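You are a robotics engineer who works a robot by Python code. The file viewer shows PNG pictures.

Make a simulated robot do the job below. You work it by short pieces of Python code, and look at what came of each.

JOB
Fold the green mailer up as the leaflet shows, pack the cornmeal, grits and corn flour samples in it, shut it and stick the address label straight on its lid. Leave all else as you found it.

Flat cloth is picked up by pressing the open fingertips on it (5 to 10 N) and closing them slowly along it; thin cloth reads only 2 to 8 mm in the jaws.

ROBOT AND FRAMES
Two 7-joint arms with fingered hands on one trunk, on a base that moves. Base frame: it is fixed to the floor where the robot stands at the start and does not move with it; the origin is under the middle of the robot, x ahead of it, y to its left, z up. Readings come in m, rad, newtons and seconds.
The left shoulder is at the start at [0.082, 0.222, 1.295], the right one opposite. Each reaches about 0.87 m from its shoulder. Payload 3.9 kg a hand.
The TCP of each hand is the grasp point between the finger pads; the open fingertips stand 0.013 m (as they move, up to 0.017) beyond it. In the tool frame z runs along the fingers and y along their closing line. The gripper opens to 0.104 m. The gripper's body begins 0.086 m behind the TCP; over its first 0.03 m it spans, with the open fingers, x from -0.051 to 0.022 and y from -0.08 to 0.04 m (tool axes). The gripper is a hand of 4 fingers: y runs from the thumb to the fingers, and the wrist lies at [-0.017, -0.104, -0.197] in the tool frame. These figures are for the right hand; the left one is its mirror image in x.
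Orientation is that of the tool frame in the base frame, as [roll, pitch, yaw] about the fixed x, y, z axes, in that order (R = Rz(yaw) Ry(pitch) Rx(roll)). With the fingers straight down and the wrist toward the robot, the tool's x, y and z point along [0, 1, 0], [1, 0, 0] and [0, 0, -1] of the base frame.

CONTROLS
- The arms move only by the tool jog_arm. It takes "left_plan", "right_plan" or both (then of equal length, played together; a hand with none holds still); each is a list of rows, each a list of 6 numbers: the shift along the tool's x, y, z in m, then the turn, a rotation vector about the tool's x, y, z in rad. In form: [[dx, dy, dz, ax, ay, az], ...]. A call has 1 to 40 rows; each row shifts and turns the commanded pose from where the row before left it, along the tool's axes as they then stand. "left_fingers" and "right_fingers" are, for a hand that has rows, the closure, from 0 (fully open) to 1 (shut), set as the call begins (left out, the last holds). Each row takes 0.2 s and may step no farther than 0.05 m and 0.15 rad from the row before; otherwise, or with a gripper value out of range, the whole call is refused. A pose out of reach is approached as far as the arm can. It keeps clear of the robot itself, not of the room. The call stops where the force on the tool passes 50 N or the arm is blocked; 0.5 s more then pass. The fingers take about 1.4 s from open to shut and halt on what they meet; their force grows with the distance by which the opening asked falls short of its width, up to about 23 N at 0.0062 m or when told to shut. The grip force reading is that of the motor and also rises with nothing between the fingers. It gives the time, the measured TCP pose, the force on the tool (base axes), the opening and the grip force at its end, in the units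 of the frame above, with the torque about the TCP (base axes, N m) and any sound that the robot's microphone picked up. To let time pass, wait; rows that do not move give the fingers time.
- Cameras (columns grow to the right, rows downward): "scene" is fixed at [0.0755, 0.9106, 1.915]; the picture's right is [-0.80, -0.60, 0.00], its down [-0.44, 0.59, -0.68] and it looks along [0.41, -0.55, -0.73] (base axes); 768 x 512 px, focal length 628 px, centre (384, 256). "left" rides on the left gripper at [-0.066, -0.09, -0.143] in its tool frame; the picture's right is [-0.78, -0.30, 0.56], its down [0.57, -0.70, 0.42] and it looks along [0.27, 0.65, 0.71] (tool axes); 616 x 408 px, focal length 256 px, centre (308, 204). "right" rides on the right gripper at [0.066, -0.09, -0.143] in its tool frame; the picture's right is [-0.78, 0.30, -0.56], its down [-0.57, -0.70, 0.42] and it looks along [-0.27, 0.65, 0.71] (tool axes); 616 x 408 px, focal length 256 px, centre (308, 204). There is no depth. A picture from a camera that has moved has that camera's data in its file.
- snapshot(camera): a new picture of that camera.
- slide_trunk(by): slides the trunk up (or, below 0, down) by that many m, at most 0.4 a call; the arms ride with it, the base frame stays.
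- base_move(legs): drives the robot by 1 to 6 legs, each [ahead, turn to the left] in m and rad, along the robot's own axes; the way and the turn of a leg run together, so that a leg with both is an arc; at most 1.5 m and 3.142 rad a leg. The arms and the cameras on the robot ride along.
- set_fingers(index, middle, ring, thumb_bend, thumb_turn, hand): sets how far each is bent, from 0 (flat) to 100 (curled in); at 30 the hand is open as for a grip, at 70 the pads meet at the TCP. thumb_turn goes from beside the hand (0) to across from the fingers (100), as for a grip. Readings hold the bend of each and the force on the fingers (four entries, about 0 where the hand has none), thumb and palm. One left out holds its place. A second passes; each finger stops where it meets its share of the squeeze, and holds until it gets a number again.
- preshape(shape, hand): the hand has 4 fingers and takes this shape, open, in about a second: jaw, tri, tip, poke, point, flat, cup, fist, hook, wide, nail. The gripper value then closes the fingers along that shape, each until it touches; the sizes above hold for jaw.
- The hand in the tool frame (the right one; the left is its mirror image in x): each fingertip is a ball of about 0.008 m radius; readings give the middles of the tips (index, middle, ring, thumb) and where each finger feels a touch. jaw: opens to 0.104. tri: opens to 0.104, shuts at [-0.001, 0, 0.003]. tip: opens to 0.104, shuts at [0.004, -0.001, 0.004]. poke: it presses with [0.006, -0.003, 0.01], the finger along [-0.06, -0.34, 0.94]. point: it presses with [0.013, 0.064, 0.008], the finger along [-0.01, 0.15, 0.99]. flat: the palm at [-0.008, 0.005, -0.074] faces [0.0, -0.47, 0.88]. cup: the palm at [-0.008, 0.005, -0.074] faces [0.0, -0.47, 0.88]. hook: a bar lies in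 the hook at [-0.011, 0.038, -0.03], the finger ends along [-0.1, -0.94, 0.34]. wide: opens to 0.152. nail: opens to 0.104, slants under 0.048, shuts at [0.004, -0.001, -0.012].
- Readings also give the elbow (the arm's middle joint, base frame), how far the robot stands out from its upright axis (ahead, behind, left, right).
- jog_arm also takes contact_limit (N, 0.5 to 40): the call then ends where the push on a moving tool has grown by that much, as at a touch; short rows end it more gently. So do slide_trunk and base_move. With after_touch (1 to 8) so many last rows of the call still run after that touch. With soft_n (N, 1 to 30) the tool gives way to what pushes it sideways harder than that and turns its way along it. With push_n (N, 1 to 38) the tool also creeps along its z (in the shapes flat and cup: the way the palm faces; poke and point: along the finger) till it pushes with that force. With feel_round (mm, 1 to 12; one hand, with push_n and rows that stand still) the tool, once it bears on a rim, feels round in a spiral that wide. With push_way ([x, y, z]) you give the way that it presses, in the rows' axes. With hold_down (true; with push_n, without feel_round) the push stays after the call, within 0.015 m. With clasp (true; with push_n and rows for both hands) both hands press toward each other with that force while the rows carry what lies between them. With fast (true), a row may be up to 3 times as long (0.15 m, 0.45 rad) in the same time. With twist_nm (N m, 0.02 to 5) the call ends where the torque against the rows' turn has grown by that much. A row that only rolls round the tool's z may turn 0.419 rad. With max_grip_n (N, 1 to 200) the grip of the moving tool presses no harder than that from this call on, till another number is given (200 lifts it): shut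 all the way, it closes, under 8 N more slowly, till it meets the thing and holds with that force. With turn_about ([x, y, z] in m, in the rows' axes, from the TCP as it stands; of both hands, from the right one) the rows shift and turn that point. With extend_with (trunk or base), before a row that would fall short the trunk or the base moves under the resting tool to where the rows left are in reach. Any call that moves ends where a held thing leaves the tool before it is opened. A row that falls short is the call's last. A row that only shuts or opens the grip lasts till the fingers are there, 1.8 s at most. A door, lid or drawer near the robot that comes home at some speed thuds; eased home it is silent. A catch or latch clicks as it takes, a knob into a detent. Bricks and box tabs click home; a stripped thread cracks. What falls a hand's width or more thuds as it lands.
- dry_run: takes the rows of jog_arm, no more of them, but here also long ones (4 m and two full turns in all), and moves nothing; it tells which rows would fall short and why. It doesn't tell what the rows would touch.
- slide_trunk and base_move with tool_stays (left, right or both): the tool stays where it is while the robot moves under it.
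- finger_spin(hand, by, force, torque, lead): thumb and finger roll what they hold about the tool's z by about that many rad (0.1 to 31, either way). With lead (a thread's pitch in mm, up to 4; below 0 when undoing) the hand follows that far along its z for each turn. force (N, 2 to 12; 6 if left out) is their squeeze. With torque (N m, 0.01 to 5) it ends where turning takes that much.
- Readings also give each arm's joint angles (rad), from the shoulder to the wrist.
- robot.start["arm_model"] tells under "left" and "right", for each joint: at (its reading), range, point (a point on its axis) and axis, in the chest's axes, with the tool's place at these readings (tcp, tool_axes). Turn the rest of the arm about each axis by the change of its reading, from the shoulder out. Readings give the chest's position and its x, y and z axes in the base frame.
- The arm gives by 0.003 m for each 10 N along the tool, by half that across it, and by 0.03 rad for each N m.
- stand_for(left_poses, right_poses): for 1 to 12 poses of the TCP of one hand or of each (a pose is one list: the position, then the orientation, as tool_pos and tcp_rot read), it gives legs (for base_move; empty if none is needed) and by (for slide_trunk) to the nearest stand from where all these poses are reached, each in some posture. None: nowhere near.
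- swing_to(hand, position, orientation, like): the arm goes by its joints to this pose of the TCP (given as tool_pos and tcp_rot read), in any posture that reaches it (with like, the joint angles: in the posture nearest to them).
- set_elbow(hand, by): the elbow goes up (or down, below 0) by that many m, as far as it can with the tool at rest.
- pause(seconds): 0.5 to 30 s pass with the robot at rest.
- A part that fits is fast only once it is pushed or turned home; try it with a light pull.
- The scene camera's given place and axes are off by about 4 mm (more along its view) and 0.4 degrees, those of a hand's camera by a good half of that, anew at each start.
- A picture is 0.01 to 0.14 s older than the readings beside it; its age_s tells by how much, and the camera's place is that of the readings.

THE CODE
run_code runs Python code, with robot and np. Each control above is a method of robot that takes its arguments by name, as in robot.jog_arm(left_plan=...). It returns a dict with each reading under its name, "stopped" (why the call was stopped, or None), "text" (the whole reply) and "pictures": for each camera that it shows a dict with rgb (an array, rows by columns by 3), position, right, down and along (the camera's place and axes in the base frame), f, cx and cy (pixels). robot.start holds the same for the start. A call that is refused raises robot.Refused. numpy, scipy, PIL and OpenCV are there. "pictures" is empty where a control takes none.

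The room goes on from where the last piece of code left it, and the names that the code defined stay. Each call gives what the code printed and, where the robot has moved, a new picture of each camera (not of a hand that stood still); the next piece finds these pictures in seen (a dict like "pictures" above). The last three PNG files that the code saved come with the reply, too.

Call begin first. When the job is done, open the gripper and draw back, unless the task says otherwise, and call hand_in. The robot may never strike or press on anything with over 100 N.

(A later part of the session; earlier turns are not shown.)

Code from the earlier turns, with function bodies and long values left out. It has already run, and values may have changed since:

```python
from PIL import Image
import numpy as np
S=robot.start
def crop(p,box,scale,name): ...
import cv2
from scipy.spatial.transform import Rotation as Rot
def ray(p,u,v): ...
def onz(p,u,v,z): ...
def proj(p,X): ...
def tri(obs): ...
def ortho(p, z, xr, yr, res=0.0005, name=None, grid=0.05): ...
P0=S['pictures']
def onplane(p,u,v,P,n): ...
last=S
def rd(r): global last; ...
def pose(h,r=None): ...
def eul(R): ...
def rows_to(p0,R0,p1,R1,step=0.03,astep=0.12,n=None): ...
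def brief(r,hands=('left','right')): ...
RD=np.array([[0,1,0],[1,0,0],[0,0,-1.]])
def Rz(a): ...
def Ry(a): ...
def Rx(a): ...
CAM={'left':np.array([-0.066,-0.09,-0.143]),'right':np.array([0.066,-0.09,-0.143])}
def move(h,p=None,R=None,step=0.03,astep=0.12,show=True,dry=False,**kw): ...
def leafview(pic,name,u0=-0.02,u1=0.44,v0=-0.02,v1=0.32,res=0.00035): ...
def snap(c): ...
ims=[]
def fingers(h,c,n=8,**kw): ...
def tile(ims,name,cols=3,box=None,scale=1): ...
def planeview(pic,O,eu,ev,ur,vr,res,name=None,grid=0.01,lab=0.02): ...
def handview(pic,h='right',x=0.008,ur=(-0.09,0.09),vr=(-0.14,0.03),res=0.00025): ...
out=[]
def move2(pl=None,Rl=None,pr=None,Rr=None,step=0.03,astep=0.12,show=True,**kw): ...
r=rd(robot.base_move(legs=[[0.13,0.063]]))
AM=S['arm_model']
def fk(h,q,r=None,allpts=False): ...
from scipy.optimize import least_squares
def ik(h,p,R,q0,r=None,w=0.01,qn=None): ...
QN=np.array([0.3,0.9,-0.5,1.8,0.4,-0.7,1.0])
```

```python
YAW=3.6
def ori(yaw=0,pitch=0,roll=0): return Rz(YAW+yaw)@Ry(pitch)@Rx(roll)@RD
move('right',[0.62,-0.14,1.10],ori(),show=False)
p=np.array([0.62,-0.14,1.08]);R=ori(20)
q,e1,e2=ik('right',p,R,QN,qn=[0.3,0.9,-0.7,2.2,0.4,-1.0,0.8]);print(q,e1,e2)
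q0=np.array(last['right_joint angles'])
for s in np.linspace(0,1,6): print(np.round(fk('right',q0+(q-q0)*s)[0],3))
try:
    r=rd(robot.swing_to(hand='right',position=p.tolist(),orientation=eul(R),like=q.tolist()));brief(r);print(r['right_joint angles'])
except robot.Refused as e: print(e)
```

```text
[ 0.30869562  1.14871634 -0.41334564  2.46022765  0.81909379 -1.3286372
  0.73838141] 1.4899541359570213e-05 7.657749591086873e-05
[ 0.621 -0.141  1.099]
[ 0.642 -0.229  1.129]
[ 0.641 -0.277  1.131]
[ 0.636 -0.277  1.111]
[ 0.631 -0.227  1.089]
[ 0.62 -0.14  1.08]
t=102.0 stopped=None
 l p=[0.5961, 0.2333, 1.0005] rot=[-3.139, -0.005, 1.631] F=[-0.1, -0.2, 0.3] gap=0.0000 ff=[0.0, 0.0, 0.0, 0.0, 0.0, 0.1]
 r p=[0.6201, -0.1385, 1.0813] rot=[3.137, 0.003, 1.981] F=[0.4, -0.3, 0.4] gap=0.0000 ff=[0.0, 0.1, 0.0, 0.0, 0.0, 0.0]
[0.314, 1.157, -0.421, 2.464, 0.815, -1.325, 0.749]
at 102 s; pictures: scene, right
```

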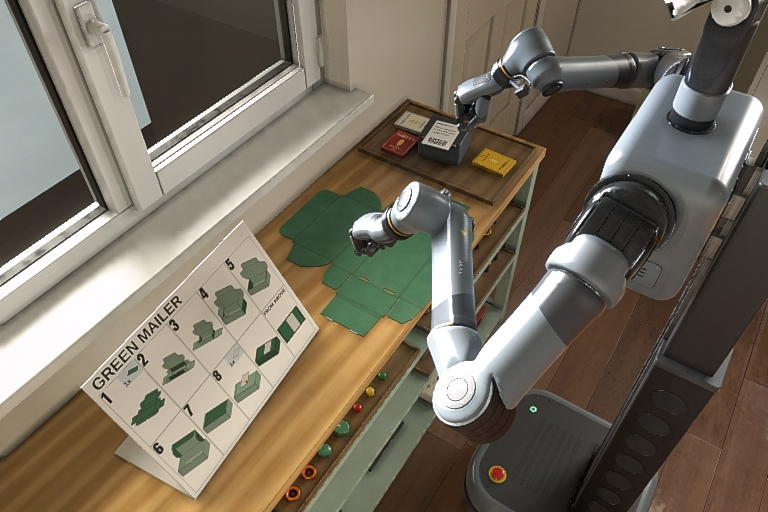

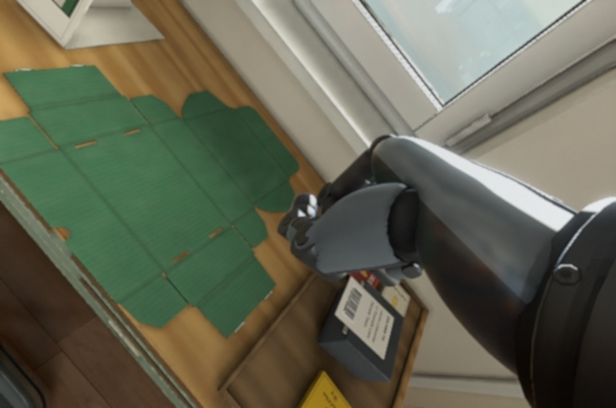

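```python
def tipoff(h,i=0,r=None): return np.array((r or last)[h+'_fingertips'][i])
def tip(h,i=0,r=None):
    p,R=pose(h,r); return p+R@tipoff(h,i,r)
def tmove(h,X,R=None,i=0,off=None,**kw):
    R=pose(h)[1] if R is None else R
    off=tipoff(h,i) if off is None else np.array(off)
    return move(h,np.array(X,float)-R@off,R,**kw)
def shape(h,s,w=1.5):
    rd(robot.preshape(shape=s,hand=h)); return rd(robot.pause(seconds=w))
def shift(h,d,step=0.02,show=False,**kw):
    p,R=pose(h); d=np.array(d,float); n=max(1,int(np.ceil(np.linalg.norm(d)/step)))
    r=rd(robot.jog_arm(**{h+'_plan':[list(R.T@d/n)+[0,0,0]]*n},**kw))
    if show: brief(r,(h,))
    return r
shape('right','point')
R=ori(10,10)
res=[]
for xy in [(0.80,-0.15),(0.68,-0.02)]:
    tmove('right',[*xy,0.84],R,show=False)
    r=shift('right',[0,0,-0.06],step=0.002,contact_limit=2)
    print(r['stopped'],np.round(tip('right'),4),r['right_wrist_force'],r['right_finger forces'],r['right_fingertips'][0])
    r=rd(robot.pause(seconds=0.6));print(np.round(tip('right'),4),r['right_wrist_force'],r['right_finger forces'])
    res.append((snap('right'),snap('scene'),tip('right')))
    shift('right',[0,0,0.04])
print(r['text'])
```

```text
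stopped in row 17 (right hand): the force on the tool changed by as much as was asked; the commanded pose now lies on the row's line, as far along as the tool got [ 0.7993 -0.1498  0.8075] [-0.6, 0.4, 0.1] [1.0, 0.0, 0.0, 0.0, 0.1, 0.1] [0.0129, 0.0625, 0.0005]
[ 0.7997 -0.1499  0.8074] [0.4, 0.5, 0.8] [0.8, 0.0, 0.0, 0.0, 0.1, 0.0]
stopped in row 17 (right hand): the force on the tool changed by as much as was asked; the commanded pose now lies on the row's line, as far along as the tool got [ 0.6793 -0.0187  0.8086] [0.5, -0.7, 0.9] [0.6, 0.0, 0.0, 0.1, 0.1, 0.0] [0.0127, 0.0628, 0.0001]
[ 0.6793 -0.0187  0.8086] [-0.6, 0.9, 0.6] [0.7, 0.0, 0.0, 0.1, 0.0, 0.1]
t: 119.0
left_tool_pos: [0.5963, 0.2336, 1.0002]
left_tcp_rot: [-3.139, -0.004, 1.631]
left_wrist_force: [-0.5, 0.9, -0.4]
left_mean force: [-0.12, 0.37, -0.25]
left_wrist_torque: [0.0, 0.04, 0.0]
left_finger_gap: 0.0
left_finger_force: 0.0
left_shape: fist
left_bend: [100.0, 100.0, 100.0, 86.0, 84.0]
left_finger forces: [0.0, 0.1, 0.0, 0.1, 0.0, 0.0]
left_fingertips: [[-0.0079, -0.0047, -0.0573], [0.0111, -0.0073, -0.0553], [0.0301, -0.0106, -0.0622], [-0.021, 0.0177, -0.0189]]
left_joint angles: [0.194, 1.086, -0.607, 2.388, 0.408, -1.342, 1.075]
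left_elbow: [0.2382, 0.4825, 1.1479]
right_tool_pos: [0.6222, -0.0458, 0.8193]
right_tcp_rot: [-2.971, -0.002, 1.811]
right_wrist_force: [-0.6, 0.9, 0.6]
right_mean force: [-0.19, 0.09, 0.75]
right_wrist_torque: [0.01, -0.05, -0.02]
right_finger_gap: 0.0957
right_finger_force: 0.2
right_shape: point
right_bend: [29.0, 100.0, 100.0, 100.0, 88.0]
right_finger forces: [0.7, 0.0, 0.0, 0.1, 0.0, 0.1]
right_fingertips: [[0.0127, 0.0628, 0.0001], [-0.0112, -0.0073, -0.0561], [-0.03, -0.0105, -0.0608], [0.0179, 0.03, -0.0259]]
right_touch: [[0.0134, 0.0656, 0.0058], -, -, -]
right_joint angles: [0.325, 0.606, -0.96, 1.829, 0.232, -1.192, 0.927]
right_elbow: [0.3347, -0.3451, 1.0602]
trunk travel left (down, up): [-0.743, 0.197]
robot x, y, heading: [0.1306, 0.0019, 0.064]
stands out: [0.561, 0.235, 0.543, 0.436]
chest position: [0.1278, 0.0043, 1.2901]
chest axes: [[0.998, 0.063, 0.0], [-0.063, 0.998, 0.0], [0.0, 0.0, 1.0]]
at 120 s; pictures: scene, right
```

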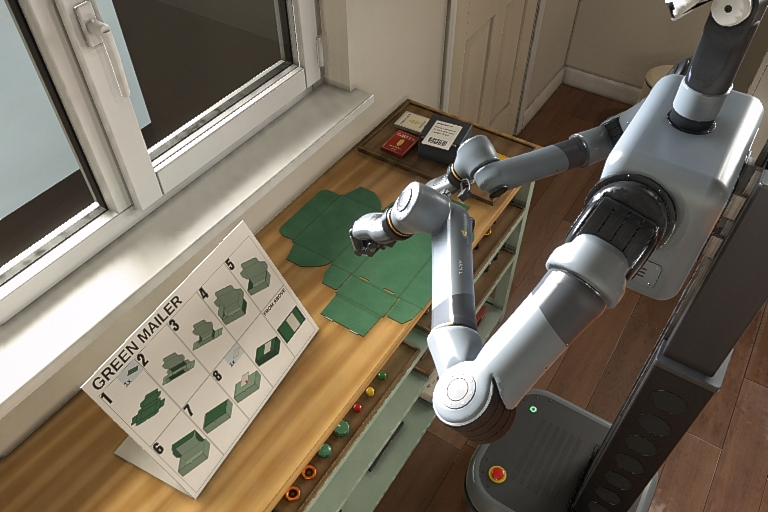

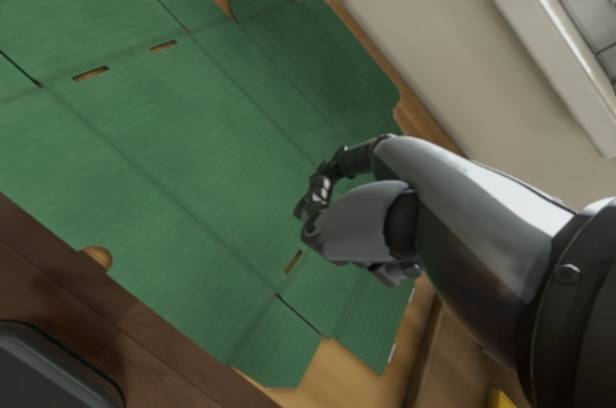

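```python
ZT=0.800
shape('right','fist',0.5)
cal={'left':[],'right':[],'scene':[]}
def lookpose(h,tgt,dist,yaw,pitch,roll=0,dirt=(0.2,0.62,0.9)):
    R=ori(yaw,pitch,roll); d=np.array(dirt,float); 
    if h=='left': d[0]*=-1
    d=R@d/np.linalg.norm(d)
    return np.array(tgt)-d*dist-R@CAM[h],R
move('right',[0.6,-0.25,1.02],ori(10),show=False)
C0=np.array([0.667,0.047,0.8])
for yaw,pitch,dist in [(0,0,0.33),(0,25,0.33),(-40,0,0.33),(-60,10,0.3),(20,-10,0.36)]:
    p,R=lookpose('left',C0,dist,yaw,pitch); 
    move('left',p,R,show=False); rd(robot.pause(seconds=0.5)); print(np.round(p,3),last['stopped'])
    cal['left'].append(snap('left'))
move('left',[0.52,0.35,1.05],ori(-10),show=False)
for yaw,pitch,dist in [(0,0,0.33),(0,25,0.33),(40,0,0.33),(60,10,0.3),(-20,-10,0.36)]:
    p,R=lookpose('right',C0,dist,yaw,pitch); 
    move('right',p,R,show=False); rd(robot.pause(seconds=0.5)); print(np.round(p,3),last['stopped'])
    cal['right'].append(snap('right'))
move('right',[0.58,-0.25,1.02],ori(10),show=False)
tile(cal['left']+cal['right'],'a.png',3,scale=0.8)
```

```text
[0.565 0.166 0.924] None
[0.626 0.17  0.952] None
[0.666 0.204 0.924] None
[0.734 0.162 0.912] None
[0.491 0.113 0.927] None
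[ 0.581 -0.084  0.924] None
[ 0.642 -0.08   0.952] None
[ 0.685 -0.109  0.924] None
[ 0.748 -0.059  0.912] None
[ 0.501 -0.04   0.927] None
at 151 s; pictures: scene, right, left, a.png
```

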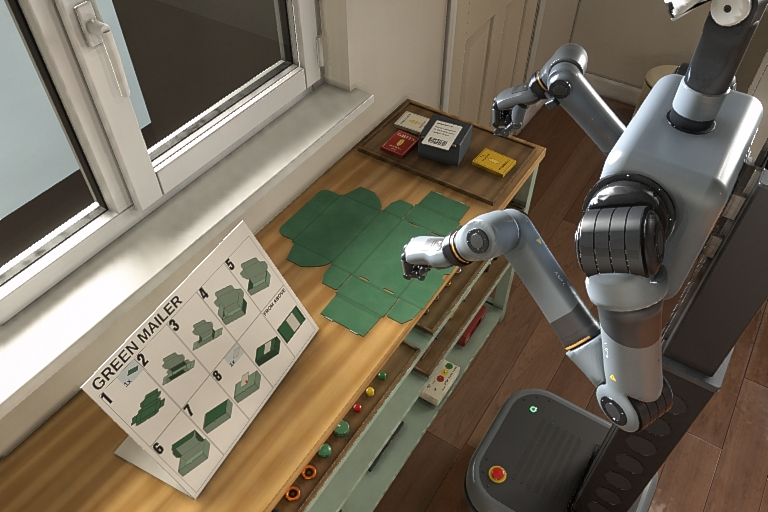

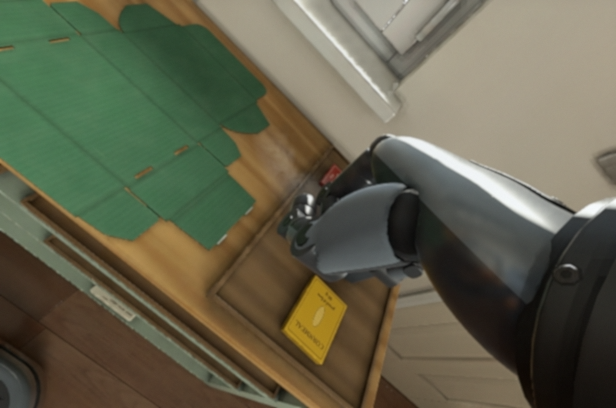

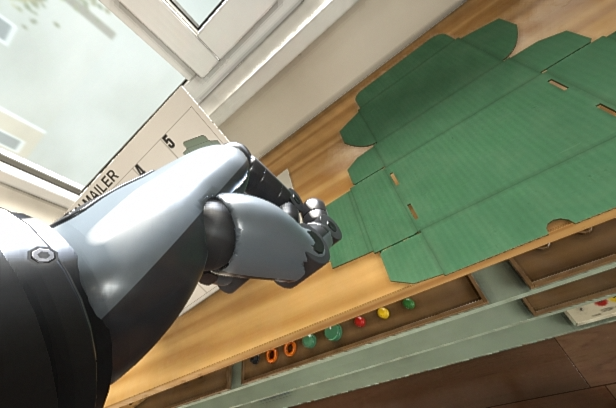

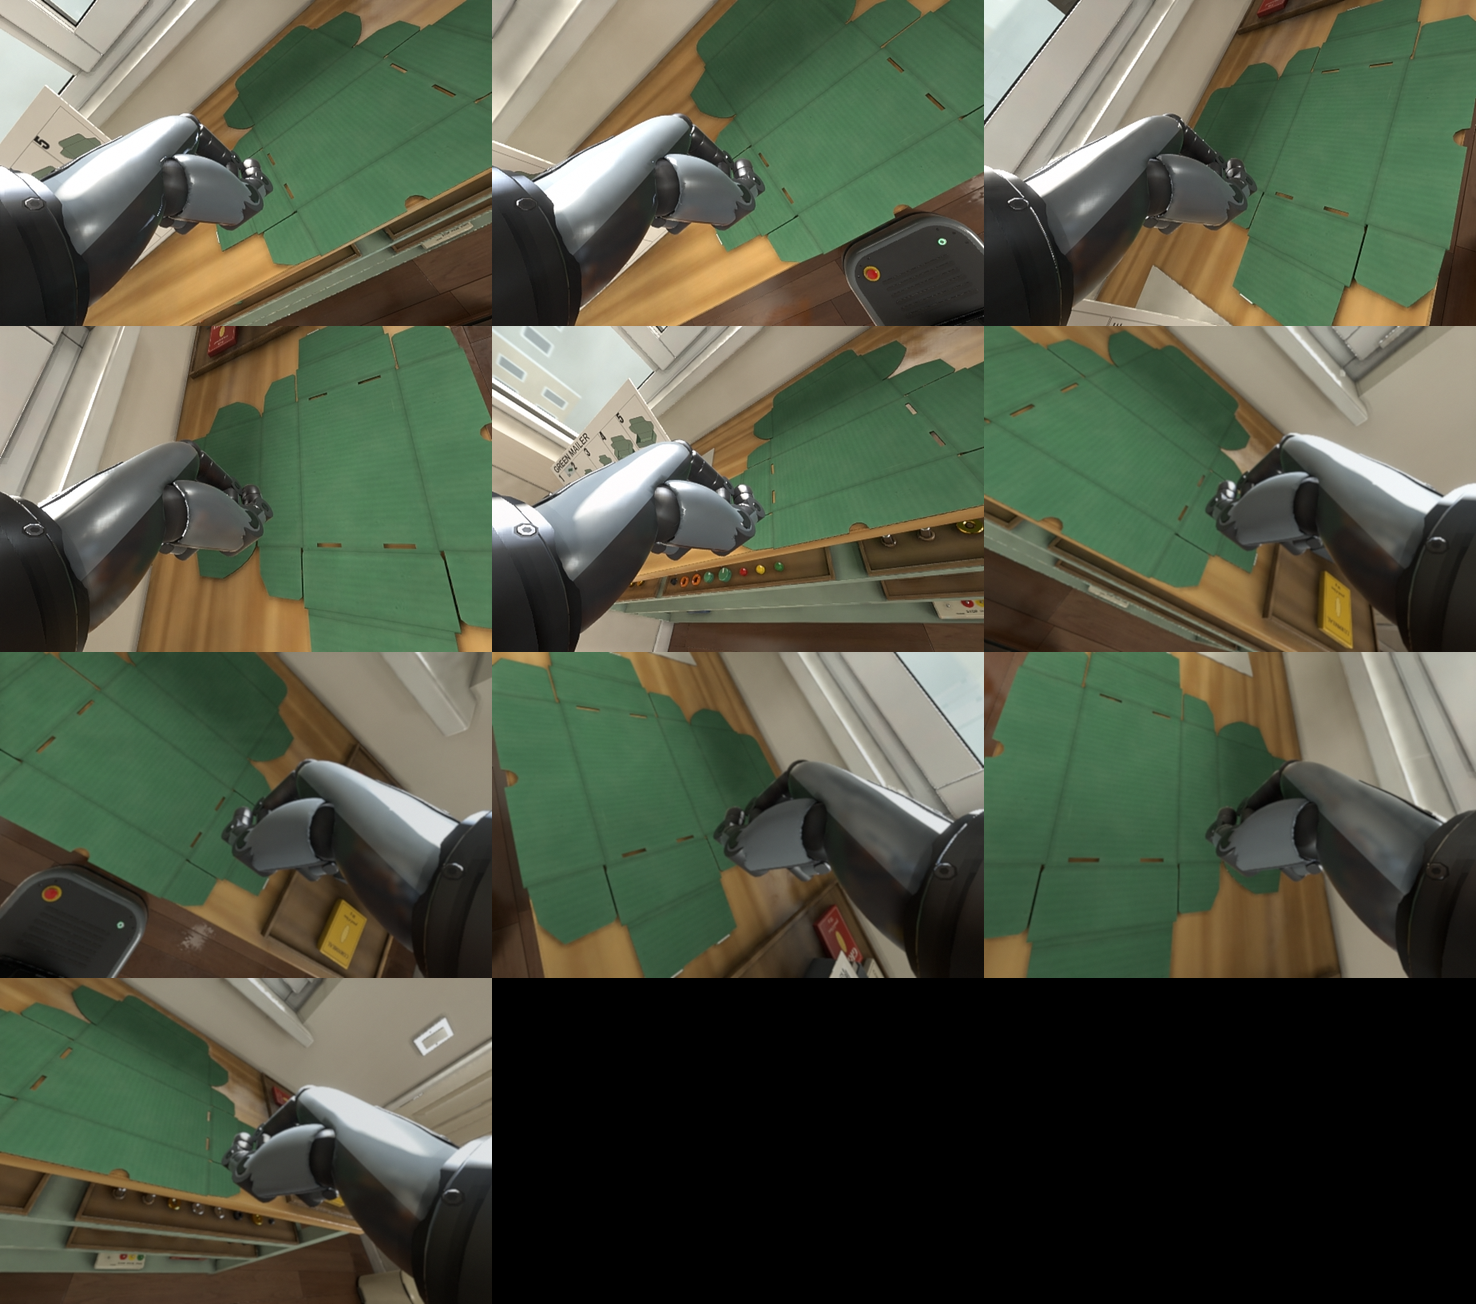

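```python
cal['scene']=[snap('scene')]
SL0=np.array([[0.69,0.16],[0.622,0.155],[0.705,-0.058],[0.637,-0.063]])
def slotfind(p,xy):
    res=0.0004
    im=ortho(p,0.8008,(xy[0]-0.025,xy[0]+0.025),(xy[1]-0.014,xy[1]+0.014),res,grid=0).astype(float)
    g=(im[...,0]-im[...,1])/(im.sum(-1)+30)
    g=g-np.median(g); m=(g>0.4*g.max()).astype(np.uint8)
    n,lab,st,cen=cv2.connectedComponentsWithStats(m)
    k=1+np.argmax(st[1:,4]); w=g*(lab==k)
    rr,cc=np.indices(g.shape); r_=(w*rr).sum()/w.sum();c_=(w*cc).sum()/w.sum()
    return np.array([xy[0]+0.025-r_*res,xy[1]+0.014-c_*res,0.8008])
obs=[]
for c in cal:
    for p in cal[c]:
        X=[slotfind(p,s) for s in SL0]; print(c,np.round(np.array(X)[:,:2].ravel(),4))
        for k in range(4): obs.append((c,p,k,proj(p,X[k])))
def corr(p,x):
    M=np.array([p['right'],p['down'],p['along']]).T
    U,_,Vt=np.linalg.svd(M);M=U@Vt
    M2=M@Rot.from_rotvec(x[3:6]).as_matrix()
    q=dict(p);q['position']=np.array(p['position'])+M@x[:3];q['right'],q['down'],q['along']=M2.T
    return q
names=['left','right','scene']
def f(x):
    out=[]
    for c,p,k,uv in obs:
        i=names.index(c); out+=list((proj(corr(p,x[6*i:6*i+6]),[*x[18+2*k:20+2*k],0.8008])-uv)/0.5)
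    for i,s in enumerate((1,1,1.7)): out+=list(x[6*i:6*i+3]/(0.0025*s))+list(x[6*i+3:6*i+6]/(0.0045*s))
    return np.array(out)
s=least_squares(f,np.r_[np.zeros(18),SL0.ravel()],loss='soft_l1')
print(np.round(s.x[:18].reshape(3,6),4),np.round(s.x[18:].reshape(4,2),4),np.round(np.std(f(s.x)[:-18])*0.5,2))
CORR={c:s.x[6*i:6*i+6] for i,c in enumerate(names)};SL=s.x[18:].reshape(4,2)
def snap(c): return corr(robot.snapshot(camera=c)['pictures'][c],CORR[c])
d=(SL[0]+SL[1]-SL[2]-SL[3]);BY=np.degrees(np.arctan2(-d[0],d[1]));BC=np.r_[SL.mean(0),ZT];print(BC,BY,np.linalg.norm(d)/2)
def W(u,v,z=0): return BC+Rz(BY)@np.array([u,v,z])
def Bx(X): return Rz(BY).T@(np.array(X)-BC)
def topview(p,z=0.0015,ur=(-0.16,0.34),vr=(-0.29,0.29),res=0.0004,name=None):
    # picture: right = -v, down = -u (labels are -v, -u in mm)
    return planeview(p,W(0,0,z),-Rz(BY)[:,1],-Rz(BY)[:,0],(-vr[1],-vr[0]),(-ur[1],-ur[0]),res,name)
topview(corr(cal['left'][2],CORR['left']),name='a.png');
topview(corr(cal['left'][0],CORR['left']),name='b.png');
```

```text
left [ 0.6878  0.1616  0.6202  0.157   0.703  -0.0574  0.6353 -0.0623]
left [ 0.6853  0.1616  0.6175  0.1571  0.7009 -0.0577  0.6325 -0.0623]
left [ 0.6879  0.1614  0.6188  0.1568  0.7029 -0.0588  0.6351 -0.0634]
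left [ 0.6864  0.1631  0.6188  0.1584  0.7037 -0.0571  0.6329 -0.062 ]
left [ 0.6888  0.1622  0.621   0.1577  0.703  -0.058   0.6344 -0.0627]
right [ 0.6947  0.1684  0.6259  0.1636  0.7086 -0.0535  0.6405 -0.0582]
right [ 0.6924  0.1651  0.6233  0.1602  0.7062 -0.0552  0.6382 -0.0597]
right [ 0.6908  0.1696  0.6223  0.1646  0.7037 -0.0524  0.6363 -0.057 ]
right [ 0.6896  0.1699  0.6189  0.165   0.7022 -0.0525  0.6344 -0.057 ]
right [ 0.6956  0.1652  0.6266  0.1604  0.7112 -0.0563  0.6429 -0.0609]
scene [ 0.6929  0.1636  0.6251  0.159   0.7073 -0.0561  0.6265 -0.0577]
[[-0.0011 -0.0009  0.0016 -0.0025  0.002   0.0012]
 [ 0.      0.003   0.0002 -0.0039 -0.0013 -0.0047]
 [ 0.001   0.0004  0.0006 -0.0005  0.002  -0.0096]] [[ 0.688   0.1623]
 [ 0.6199  0.1577]
 [ 0.7028 -0.0567]
 [ 0.635  -0.0615]] 0.8
[0.66144086 0.0504331  0.8       ] 3.9093400094378175 0.21958477958589123
at 151 s; pictures: a.png, b.png
```

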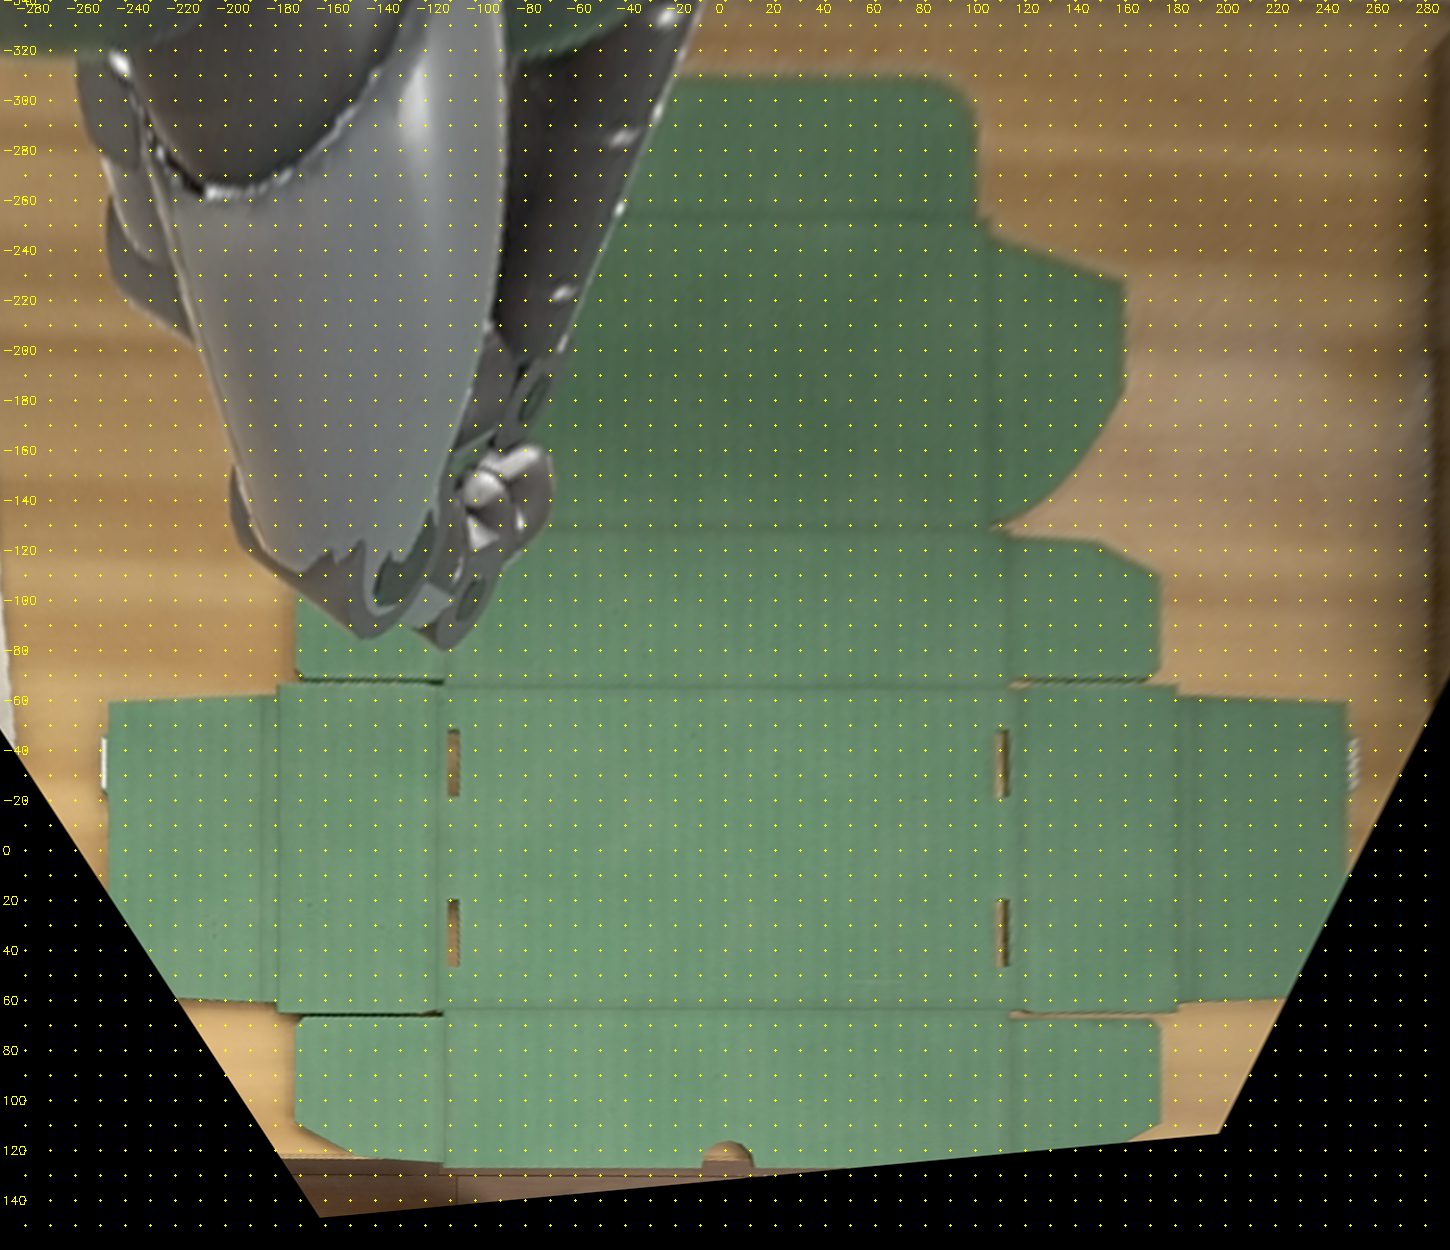

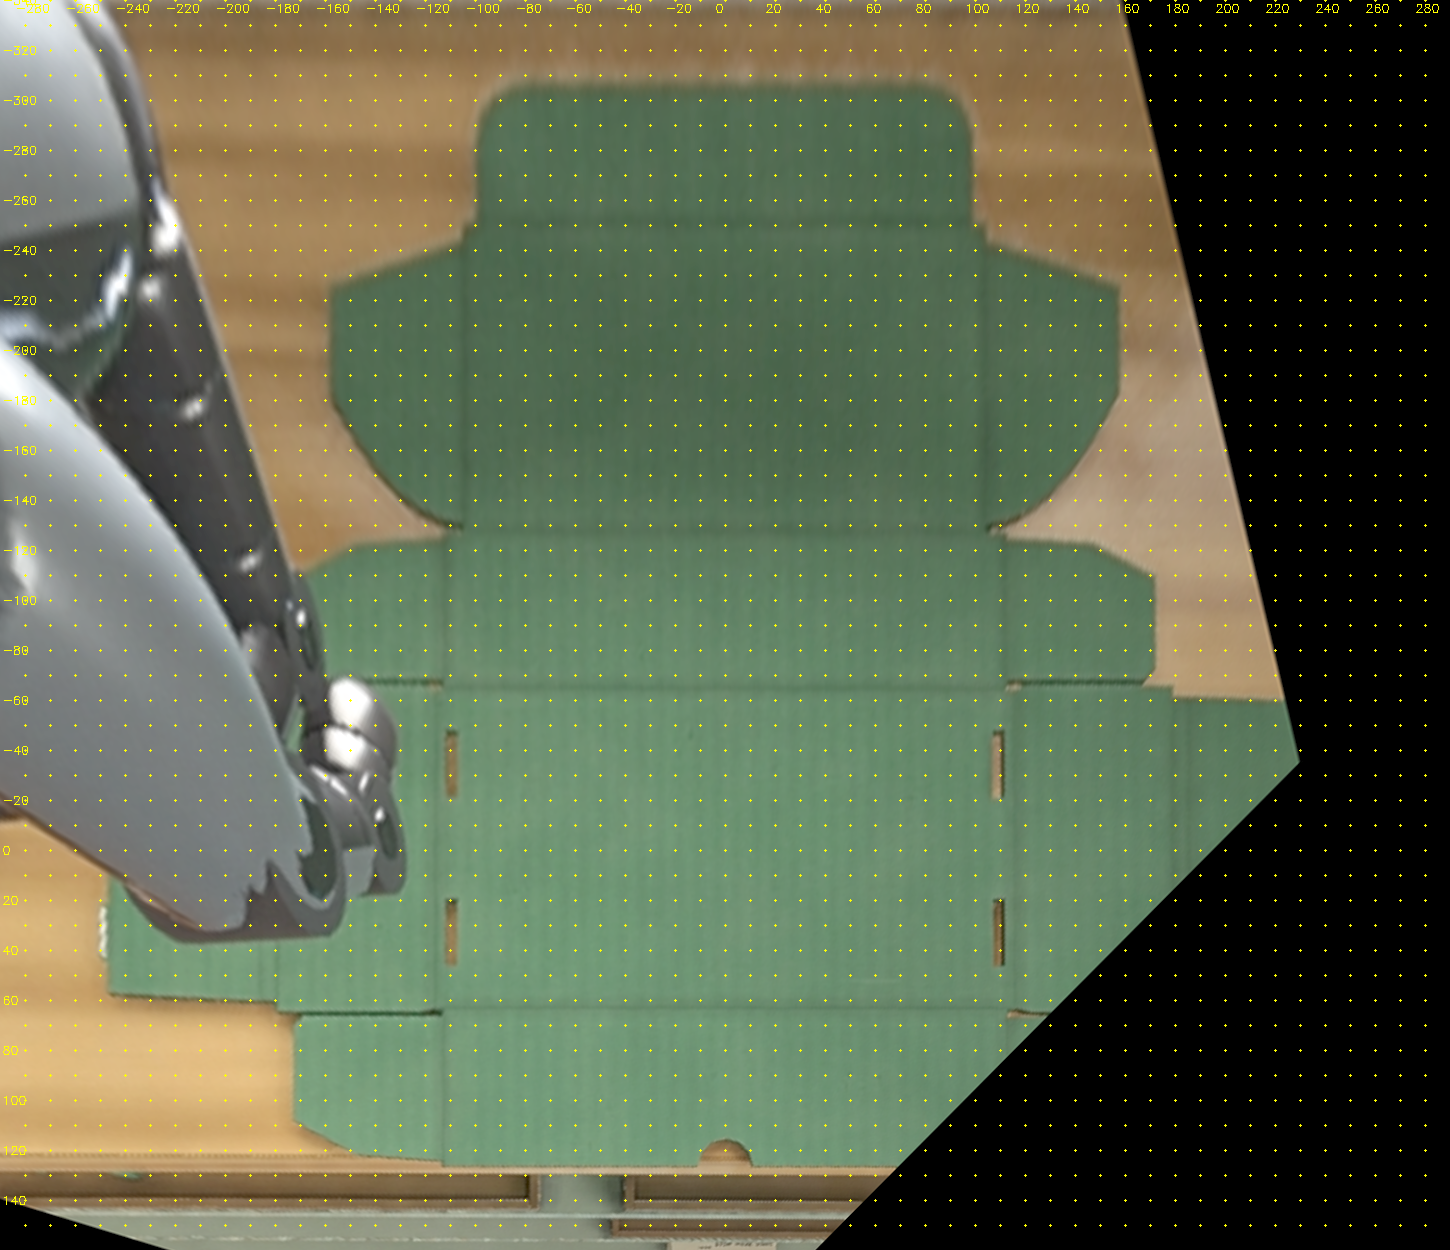

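```python
# redo the scene camera from an unobstructed picture
p=P0['scene'];uvs=[proj(p,slotfind(p,s+[0.003,0.001])) for s in SL]
def f2(x): return np.r_[np.concatenate([(proj(corr(p,x),[*SL[k],0.8008])-uvs[k])/0.3 for k in range(4)]),x[:3]/0.004,x[3:]/0.007]
s2=least_squares(f2,np.zeros(6));print(np.round(s2.x,4),np.round(f2(s2.x),1));CORR['scene']=s2.x
BC=W(0.001,0); YAW=BY
def press(h,n=5,rows=4,hold=True):
    R=pose(h)[1]
    return rd(robot.jog_arm(**{h+'_plan':[[0]*6]*rows},push_n=n,push_way=list(R.T@[0,0,-1]),hold_down=hold))
def touch(h,d=0.03,lim=2):
    return shift(h,[0,0,-d],step=0.002,contact_limit=lim)
def st(h,i=0):
    print(h[0],'tip',np.round(Bx(tip(h,i)),4),'F',last.get(h+'_mean force',last[h+'_wrist_force']),'ff',last[h+'_finger forces'],last['stopped'])
shape('left','point')
RL=ori(-50,22)
tmove('left',W(0.0,0.05,0.06),RL,show=False)
tmove('left',W(0.0,0.05,0.018),RL,show=False)
touch('left');st('left')
press('left',4);st('left')
R=pose('left')[1];d=Rz(BY)@np.array([-0.022,0,0])
r=rd(robot.jog_arm(left_plan=[list(R.T@d/8)+[0,0,0]]*8+[[0]*6]*2,push_n=4,push_way=list(R.T@[0,0,-1]),hold_down=True));st('left')
topview(snap('right'),name='a.png',res=0.0006);
```

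```text
[ 0.0014 -0.0002  0.0005 -0.0012  0.0021 -0.0016] [-0.  -0.2  0.4 -0.  -0.6  0.   0.3  0.2  0.3 -0.   0.1 -0.2  0.3 -0.2]
l tip [0.0003 0.0512 0.0104] F [0.9, -0.4, 0.1] ff [0.5, 0.0, 0.0, 0.0, 0.1, 0.1] stopped in row 6 (left hand): the force on the tool changed by as much as was asked; the commanded pose now lies on the row's line, as far along as the tool got
l tip [0.0009 0.051  0.0116] F [-0.39, 0.23, 2.69] ff [3.8, 0.0, 0.0, 0.0, 0.0, 0.0] None
l tip [-0.0217  0.0503  0.0115] F [1.73, -0.42, 4.34] ff [4.1, 0.0, 0.0, 0.0, 0.0, 0.1] None
at 164 s; pictures: scene, left, a.png
```

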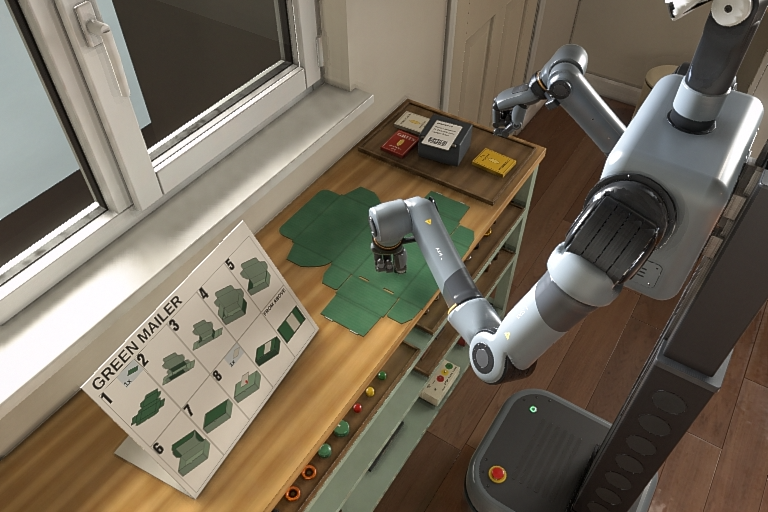

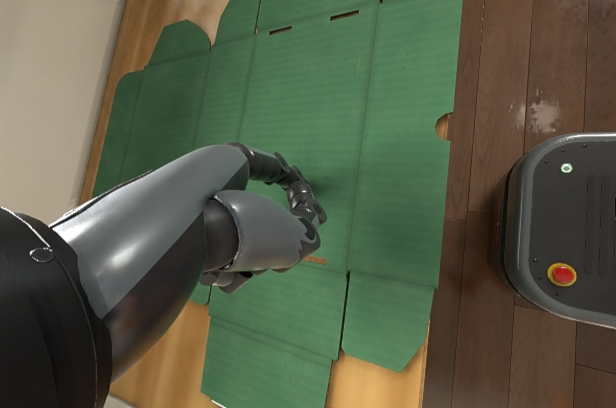

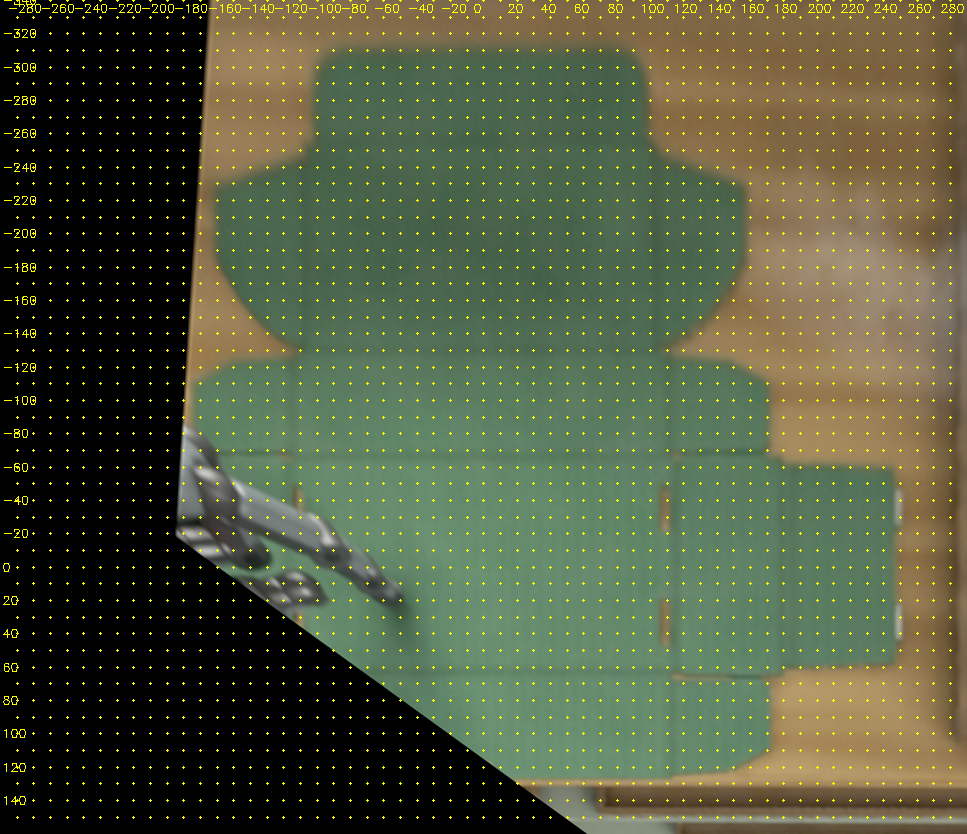

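```python
shift('left',[0,0,0.03])
def setf(h,w=1.0,**kw):
    r=rd(robot.set_fingers(hand=h,**kw))
    if w: r=rd(robot.pause(seconds=w))
    return r
r=setf('left',index=0);print(r['left_fingertips'],r['left_bend'])
RL=ori(-50,30)
tmove('left',W(0.0,0.04,0.018),RL,show=False)
touch('left');st('left')
press('left',4);st('left');print(last['left_fingertips'][0],last.get('left_touch'))
def drag(h,d,n=4,rows=8):
    R=pose(h)[1];d=Rz(BY)@np.array(d)
    return rd(robot.jog_arm(**{h+'_plan':[list(R.T@d/rows)+[0,0,0]]*rows+[[0]*6]*2},push_n=n,push_way=list(R.T@[0,0,-1]),hold_down=True))
drag('left',[-0.022,0,0]);st('left')
topview(snap('right'),name='a.png',res=0.0006);
```

```text
[[-0.0167, 0.0945, -0.0241], [0.011, -0.0078, -0.0559], [0.0305, -0.0093, -0.0622], [-0.0191, 0.0305, -0.0254]] [0.0, 100.0, 100.0, 100.0, 86.0]
l tip [0.0022 0.0376 0.0092] F [-0.4, 0.6, 0.9] ff [0.2, 0.0, 0.0, 0.0, 0.0, 0.1] stopped in row 7 (left hand): the force on the tool changed by as much as was asked; the commanded pose now lies on the row's line, as far along as the tool got
l tip [0.0012 0.0372 0.0095] F [0.49, 0.22, 2.73] ff [2.3, 0.1, 0.0, 0.0, 0.0, 0.0] None
[-0.0173, 0.0956, -0.0266] [[-0.0171, 0.0989, -0.0216], None, None, None]
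l tip [-0.0198  0.0361  0.01  ] F [1.42, 0.33, 5.0] ff [2.8, 0.1, 0.0, 0.0, 0.0, 0.1] None
at 173 s; pictures: scene, left, a.png
```

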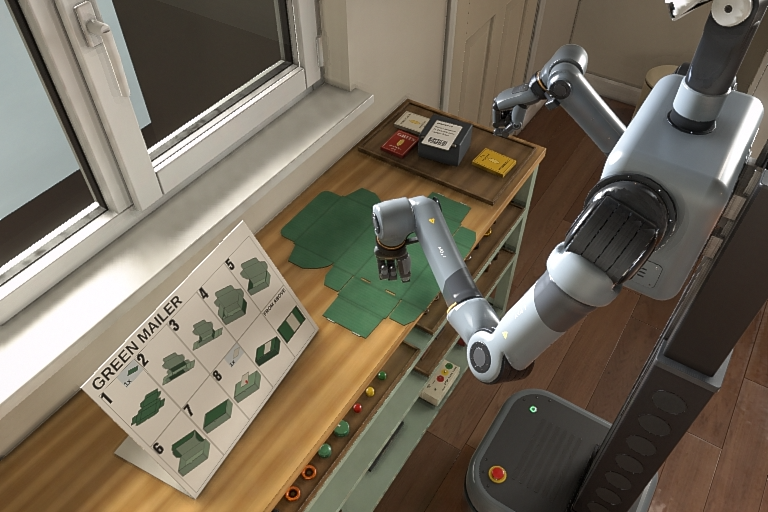

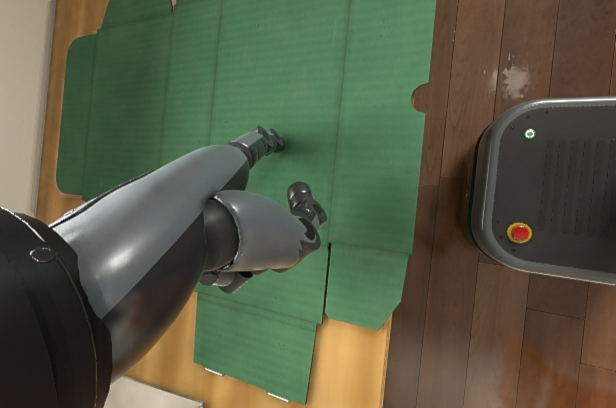

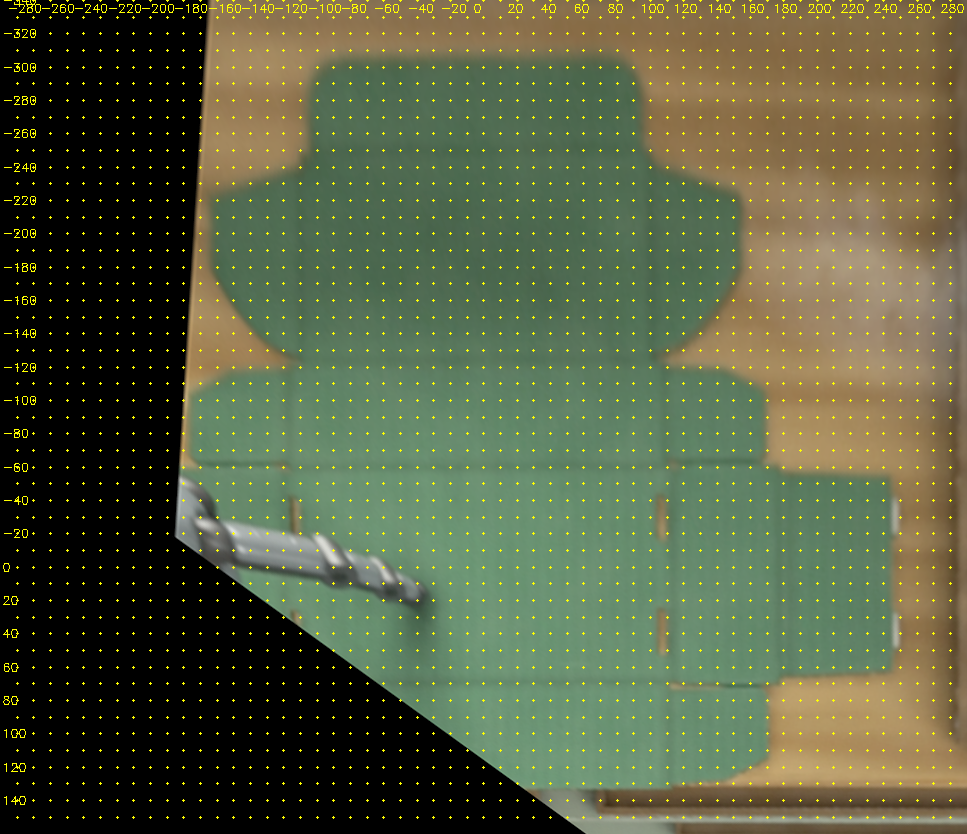

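```python
shift('left',[0,0,0.03])
r=setf('left',w=2,thumb_turn=0,thumb_bend=70);print(r['left_fingertips'],r['left_bend'])
RL=ori(-50,15)
tmove('left',W(0.0,0.02,0.018),RL,show=False)
touch('left');st('left')
press('left',3);st('left');print(last['left_fingertips'][0],last.get('left_touch'))
drag('left',[-0.017,0,0],n=3);st('left');print(last['left_fingertips'][0],last.get('left_touch'))
topview(snap('right'),name='a.png',res=0.0006);
```

```text
[[-0.0162, 0.0948, -0.0239], [0.011, -0.0078, -0.0559], [0.0305, -0.0093, -0.0622], [-0.0838, 0.0175, -0.0553]] [1.0, 100.0, 100.0, 75.0, 4.0]
l tip [0.0003 0.021  0.01  ] F [0.9, -0.9, 1.4] ff [1.4, 0.1, 0.0, 0.0, 0.0, 0.0] stopped in row 8 (left hand): the force on the tool changed by as much as was asked; the commanded pose now lies on the row's line, as far along as the tool got
l tip [0.0006 0.0208 0.0089] F [0.1, -0.11, 2.54] ff [2.4, 0.1, 0.0, 0.0, 0.1, 0.0] None
[-0.0172, 0.0961, -0.0246] [[-0.0172, 0.097, -0.0181], None, None, None]
l tip [-0.0126  0.0159  0.0115] F [0.5, 0.24, 2.1] ff [0.0, 0.1, 0.0, 0.0, 0.1, 0.0] None
[-0.0175, 0.1013, -0.0314] None
at 184 s; pictures: scene, left, a.png
```

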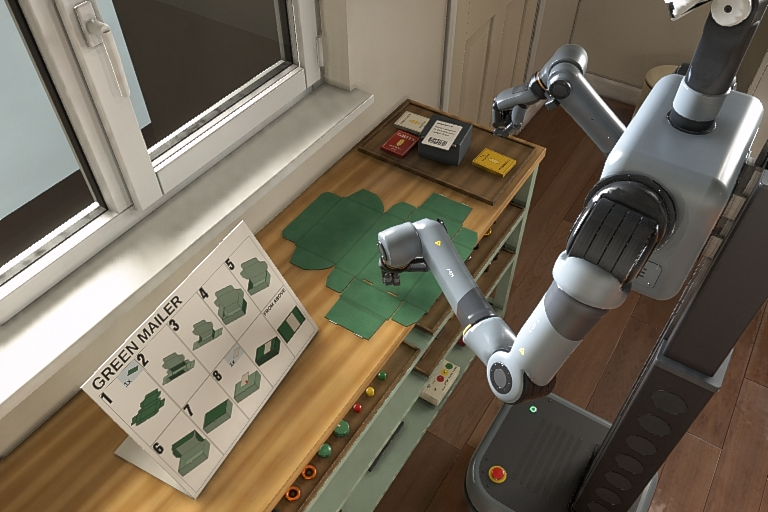

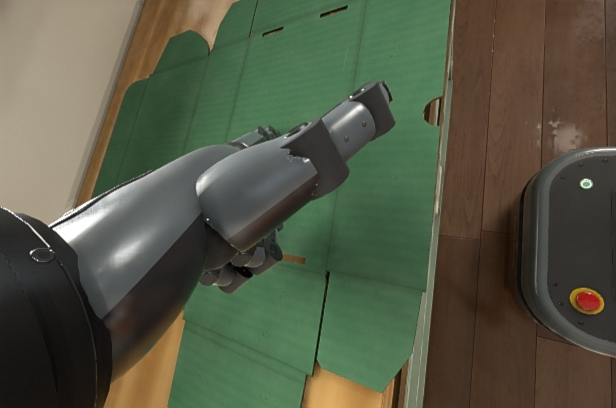

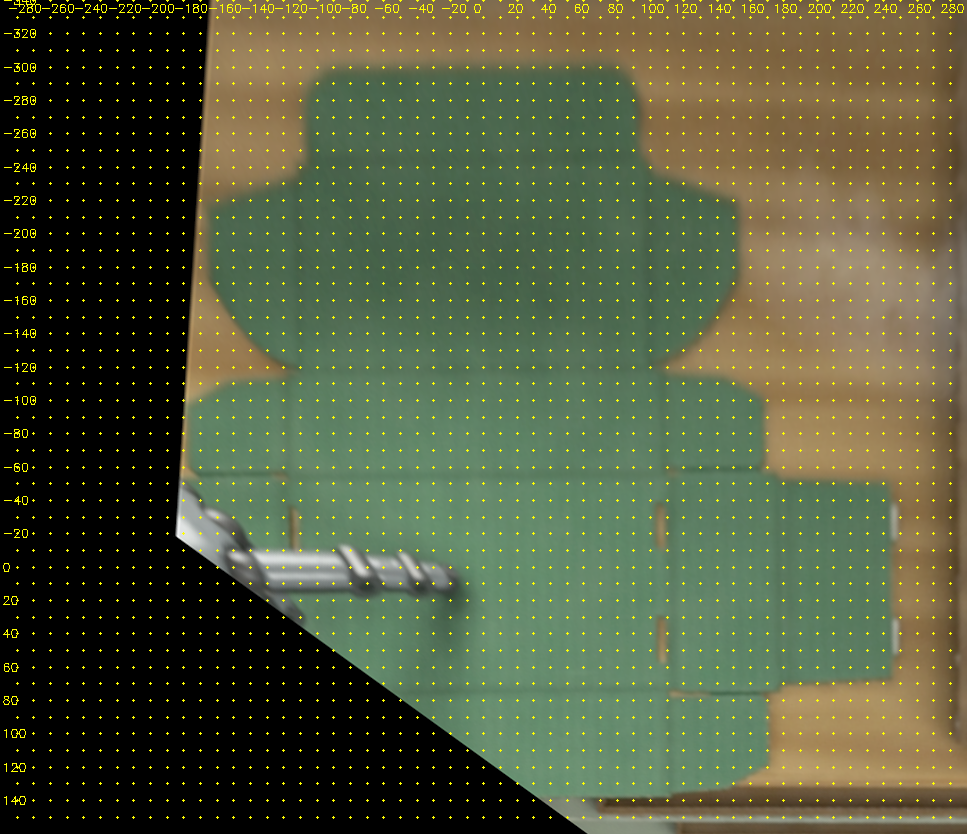

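```python
shift('left',[0,0,0.04])
shape('left','jaw',1.0)
r=setf('left',w=1.5,thumb_turn=100,thumb_bend=100);print(r['left_fingertips'],r['left_bend'])
r=setf('left',w=2,thumb_turn=0,thumb_bend=100);print(r['left_fingertips'],r['left_bend'])
RL=ori(-60,-3)
tmove('left',W(0.0,0.02,0.02),RL,i=1,show=False)
touch('left');st('left',1)
press('left',6);st('left',1);print(last['left_fingertips'],last.get('left_touch'))
drag('left',[-0.012,-0.003,0],n=6);st('left',1);print(last['left_fingertips'],last.get('left_touch'))
topview(snap('right'),name='a.png',res=0.0006);
```

```text
[[-0.0112, 0.0598, 0.0023], [0.0108, 0.0592, 0.004], [0.0349, 0.0604, 0.0001], [-0.0107, 0.0324, -0.0292]] [29.0, 30.0, 30.0, 94.0, 100.0]
[[-0.0118, 0.0586, 0.0034], [0.0108, 0.0592, 0.004], [0.0349, 0.0604, 0.0001], [-0.0383, 0.0388, -0.046]] [30.0, 30.0, 30.0, 100.0, 23.0]
l tip [-0.0004  0.0209  0.0106] F [-0.5, 0.8, 0.3] ff [0.1, 0.8, 0.1, 0.0, 0.1, 0.0] stopped in row 8 (left hand): the force on the tool changed by as much as was asked; the commanded pose now lies on the row's line, as far along as the tool got
l tip [-0.0007  0.0206  0.0113] F [-0.47, 0.5, 3.84] ff [0.0, 5.0, 0.0, 0.0, 0.0, 0.0] None
[[-0.0118, 0.0586, 0.0034], [0.0109, 0.0599, 0.0029], [0.0349, 0.0604, 0.0001], [-0.0425, 0.0429, -0.0537]] [None, [0.0098, 0.0636, 0.0115], None, None]
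l tip [-0.0086  0.0148  0.0122] F [2.53, 1.76, 6.18] ff [0.0, 5.5, 0.1, 0.0, 0.0, 0.1] None
[[-0.0118, 0.0586, 0.0034], [0.0108, 0.062, 0.0025], [0.0349, 0.0604, 0.0001], [-0.0425, 0.0429, -0.0537]] [None, [0.0083, 0.0661, 0.0105], None, None]
at 199 s; pictures: scene, left, a.png
```

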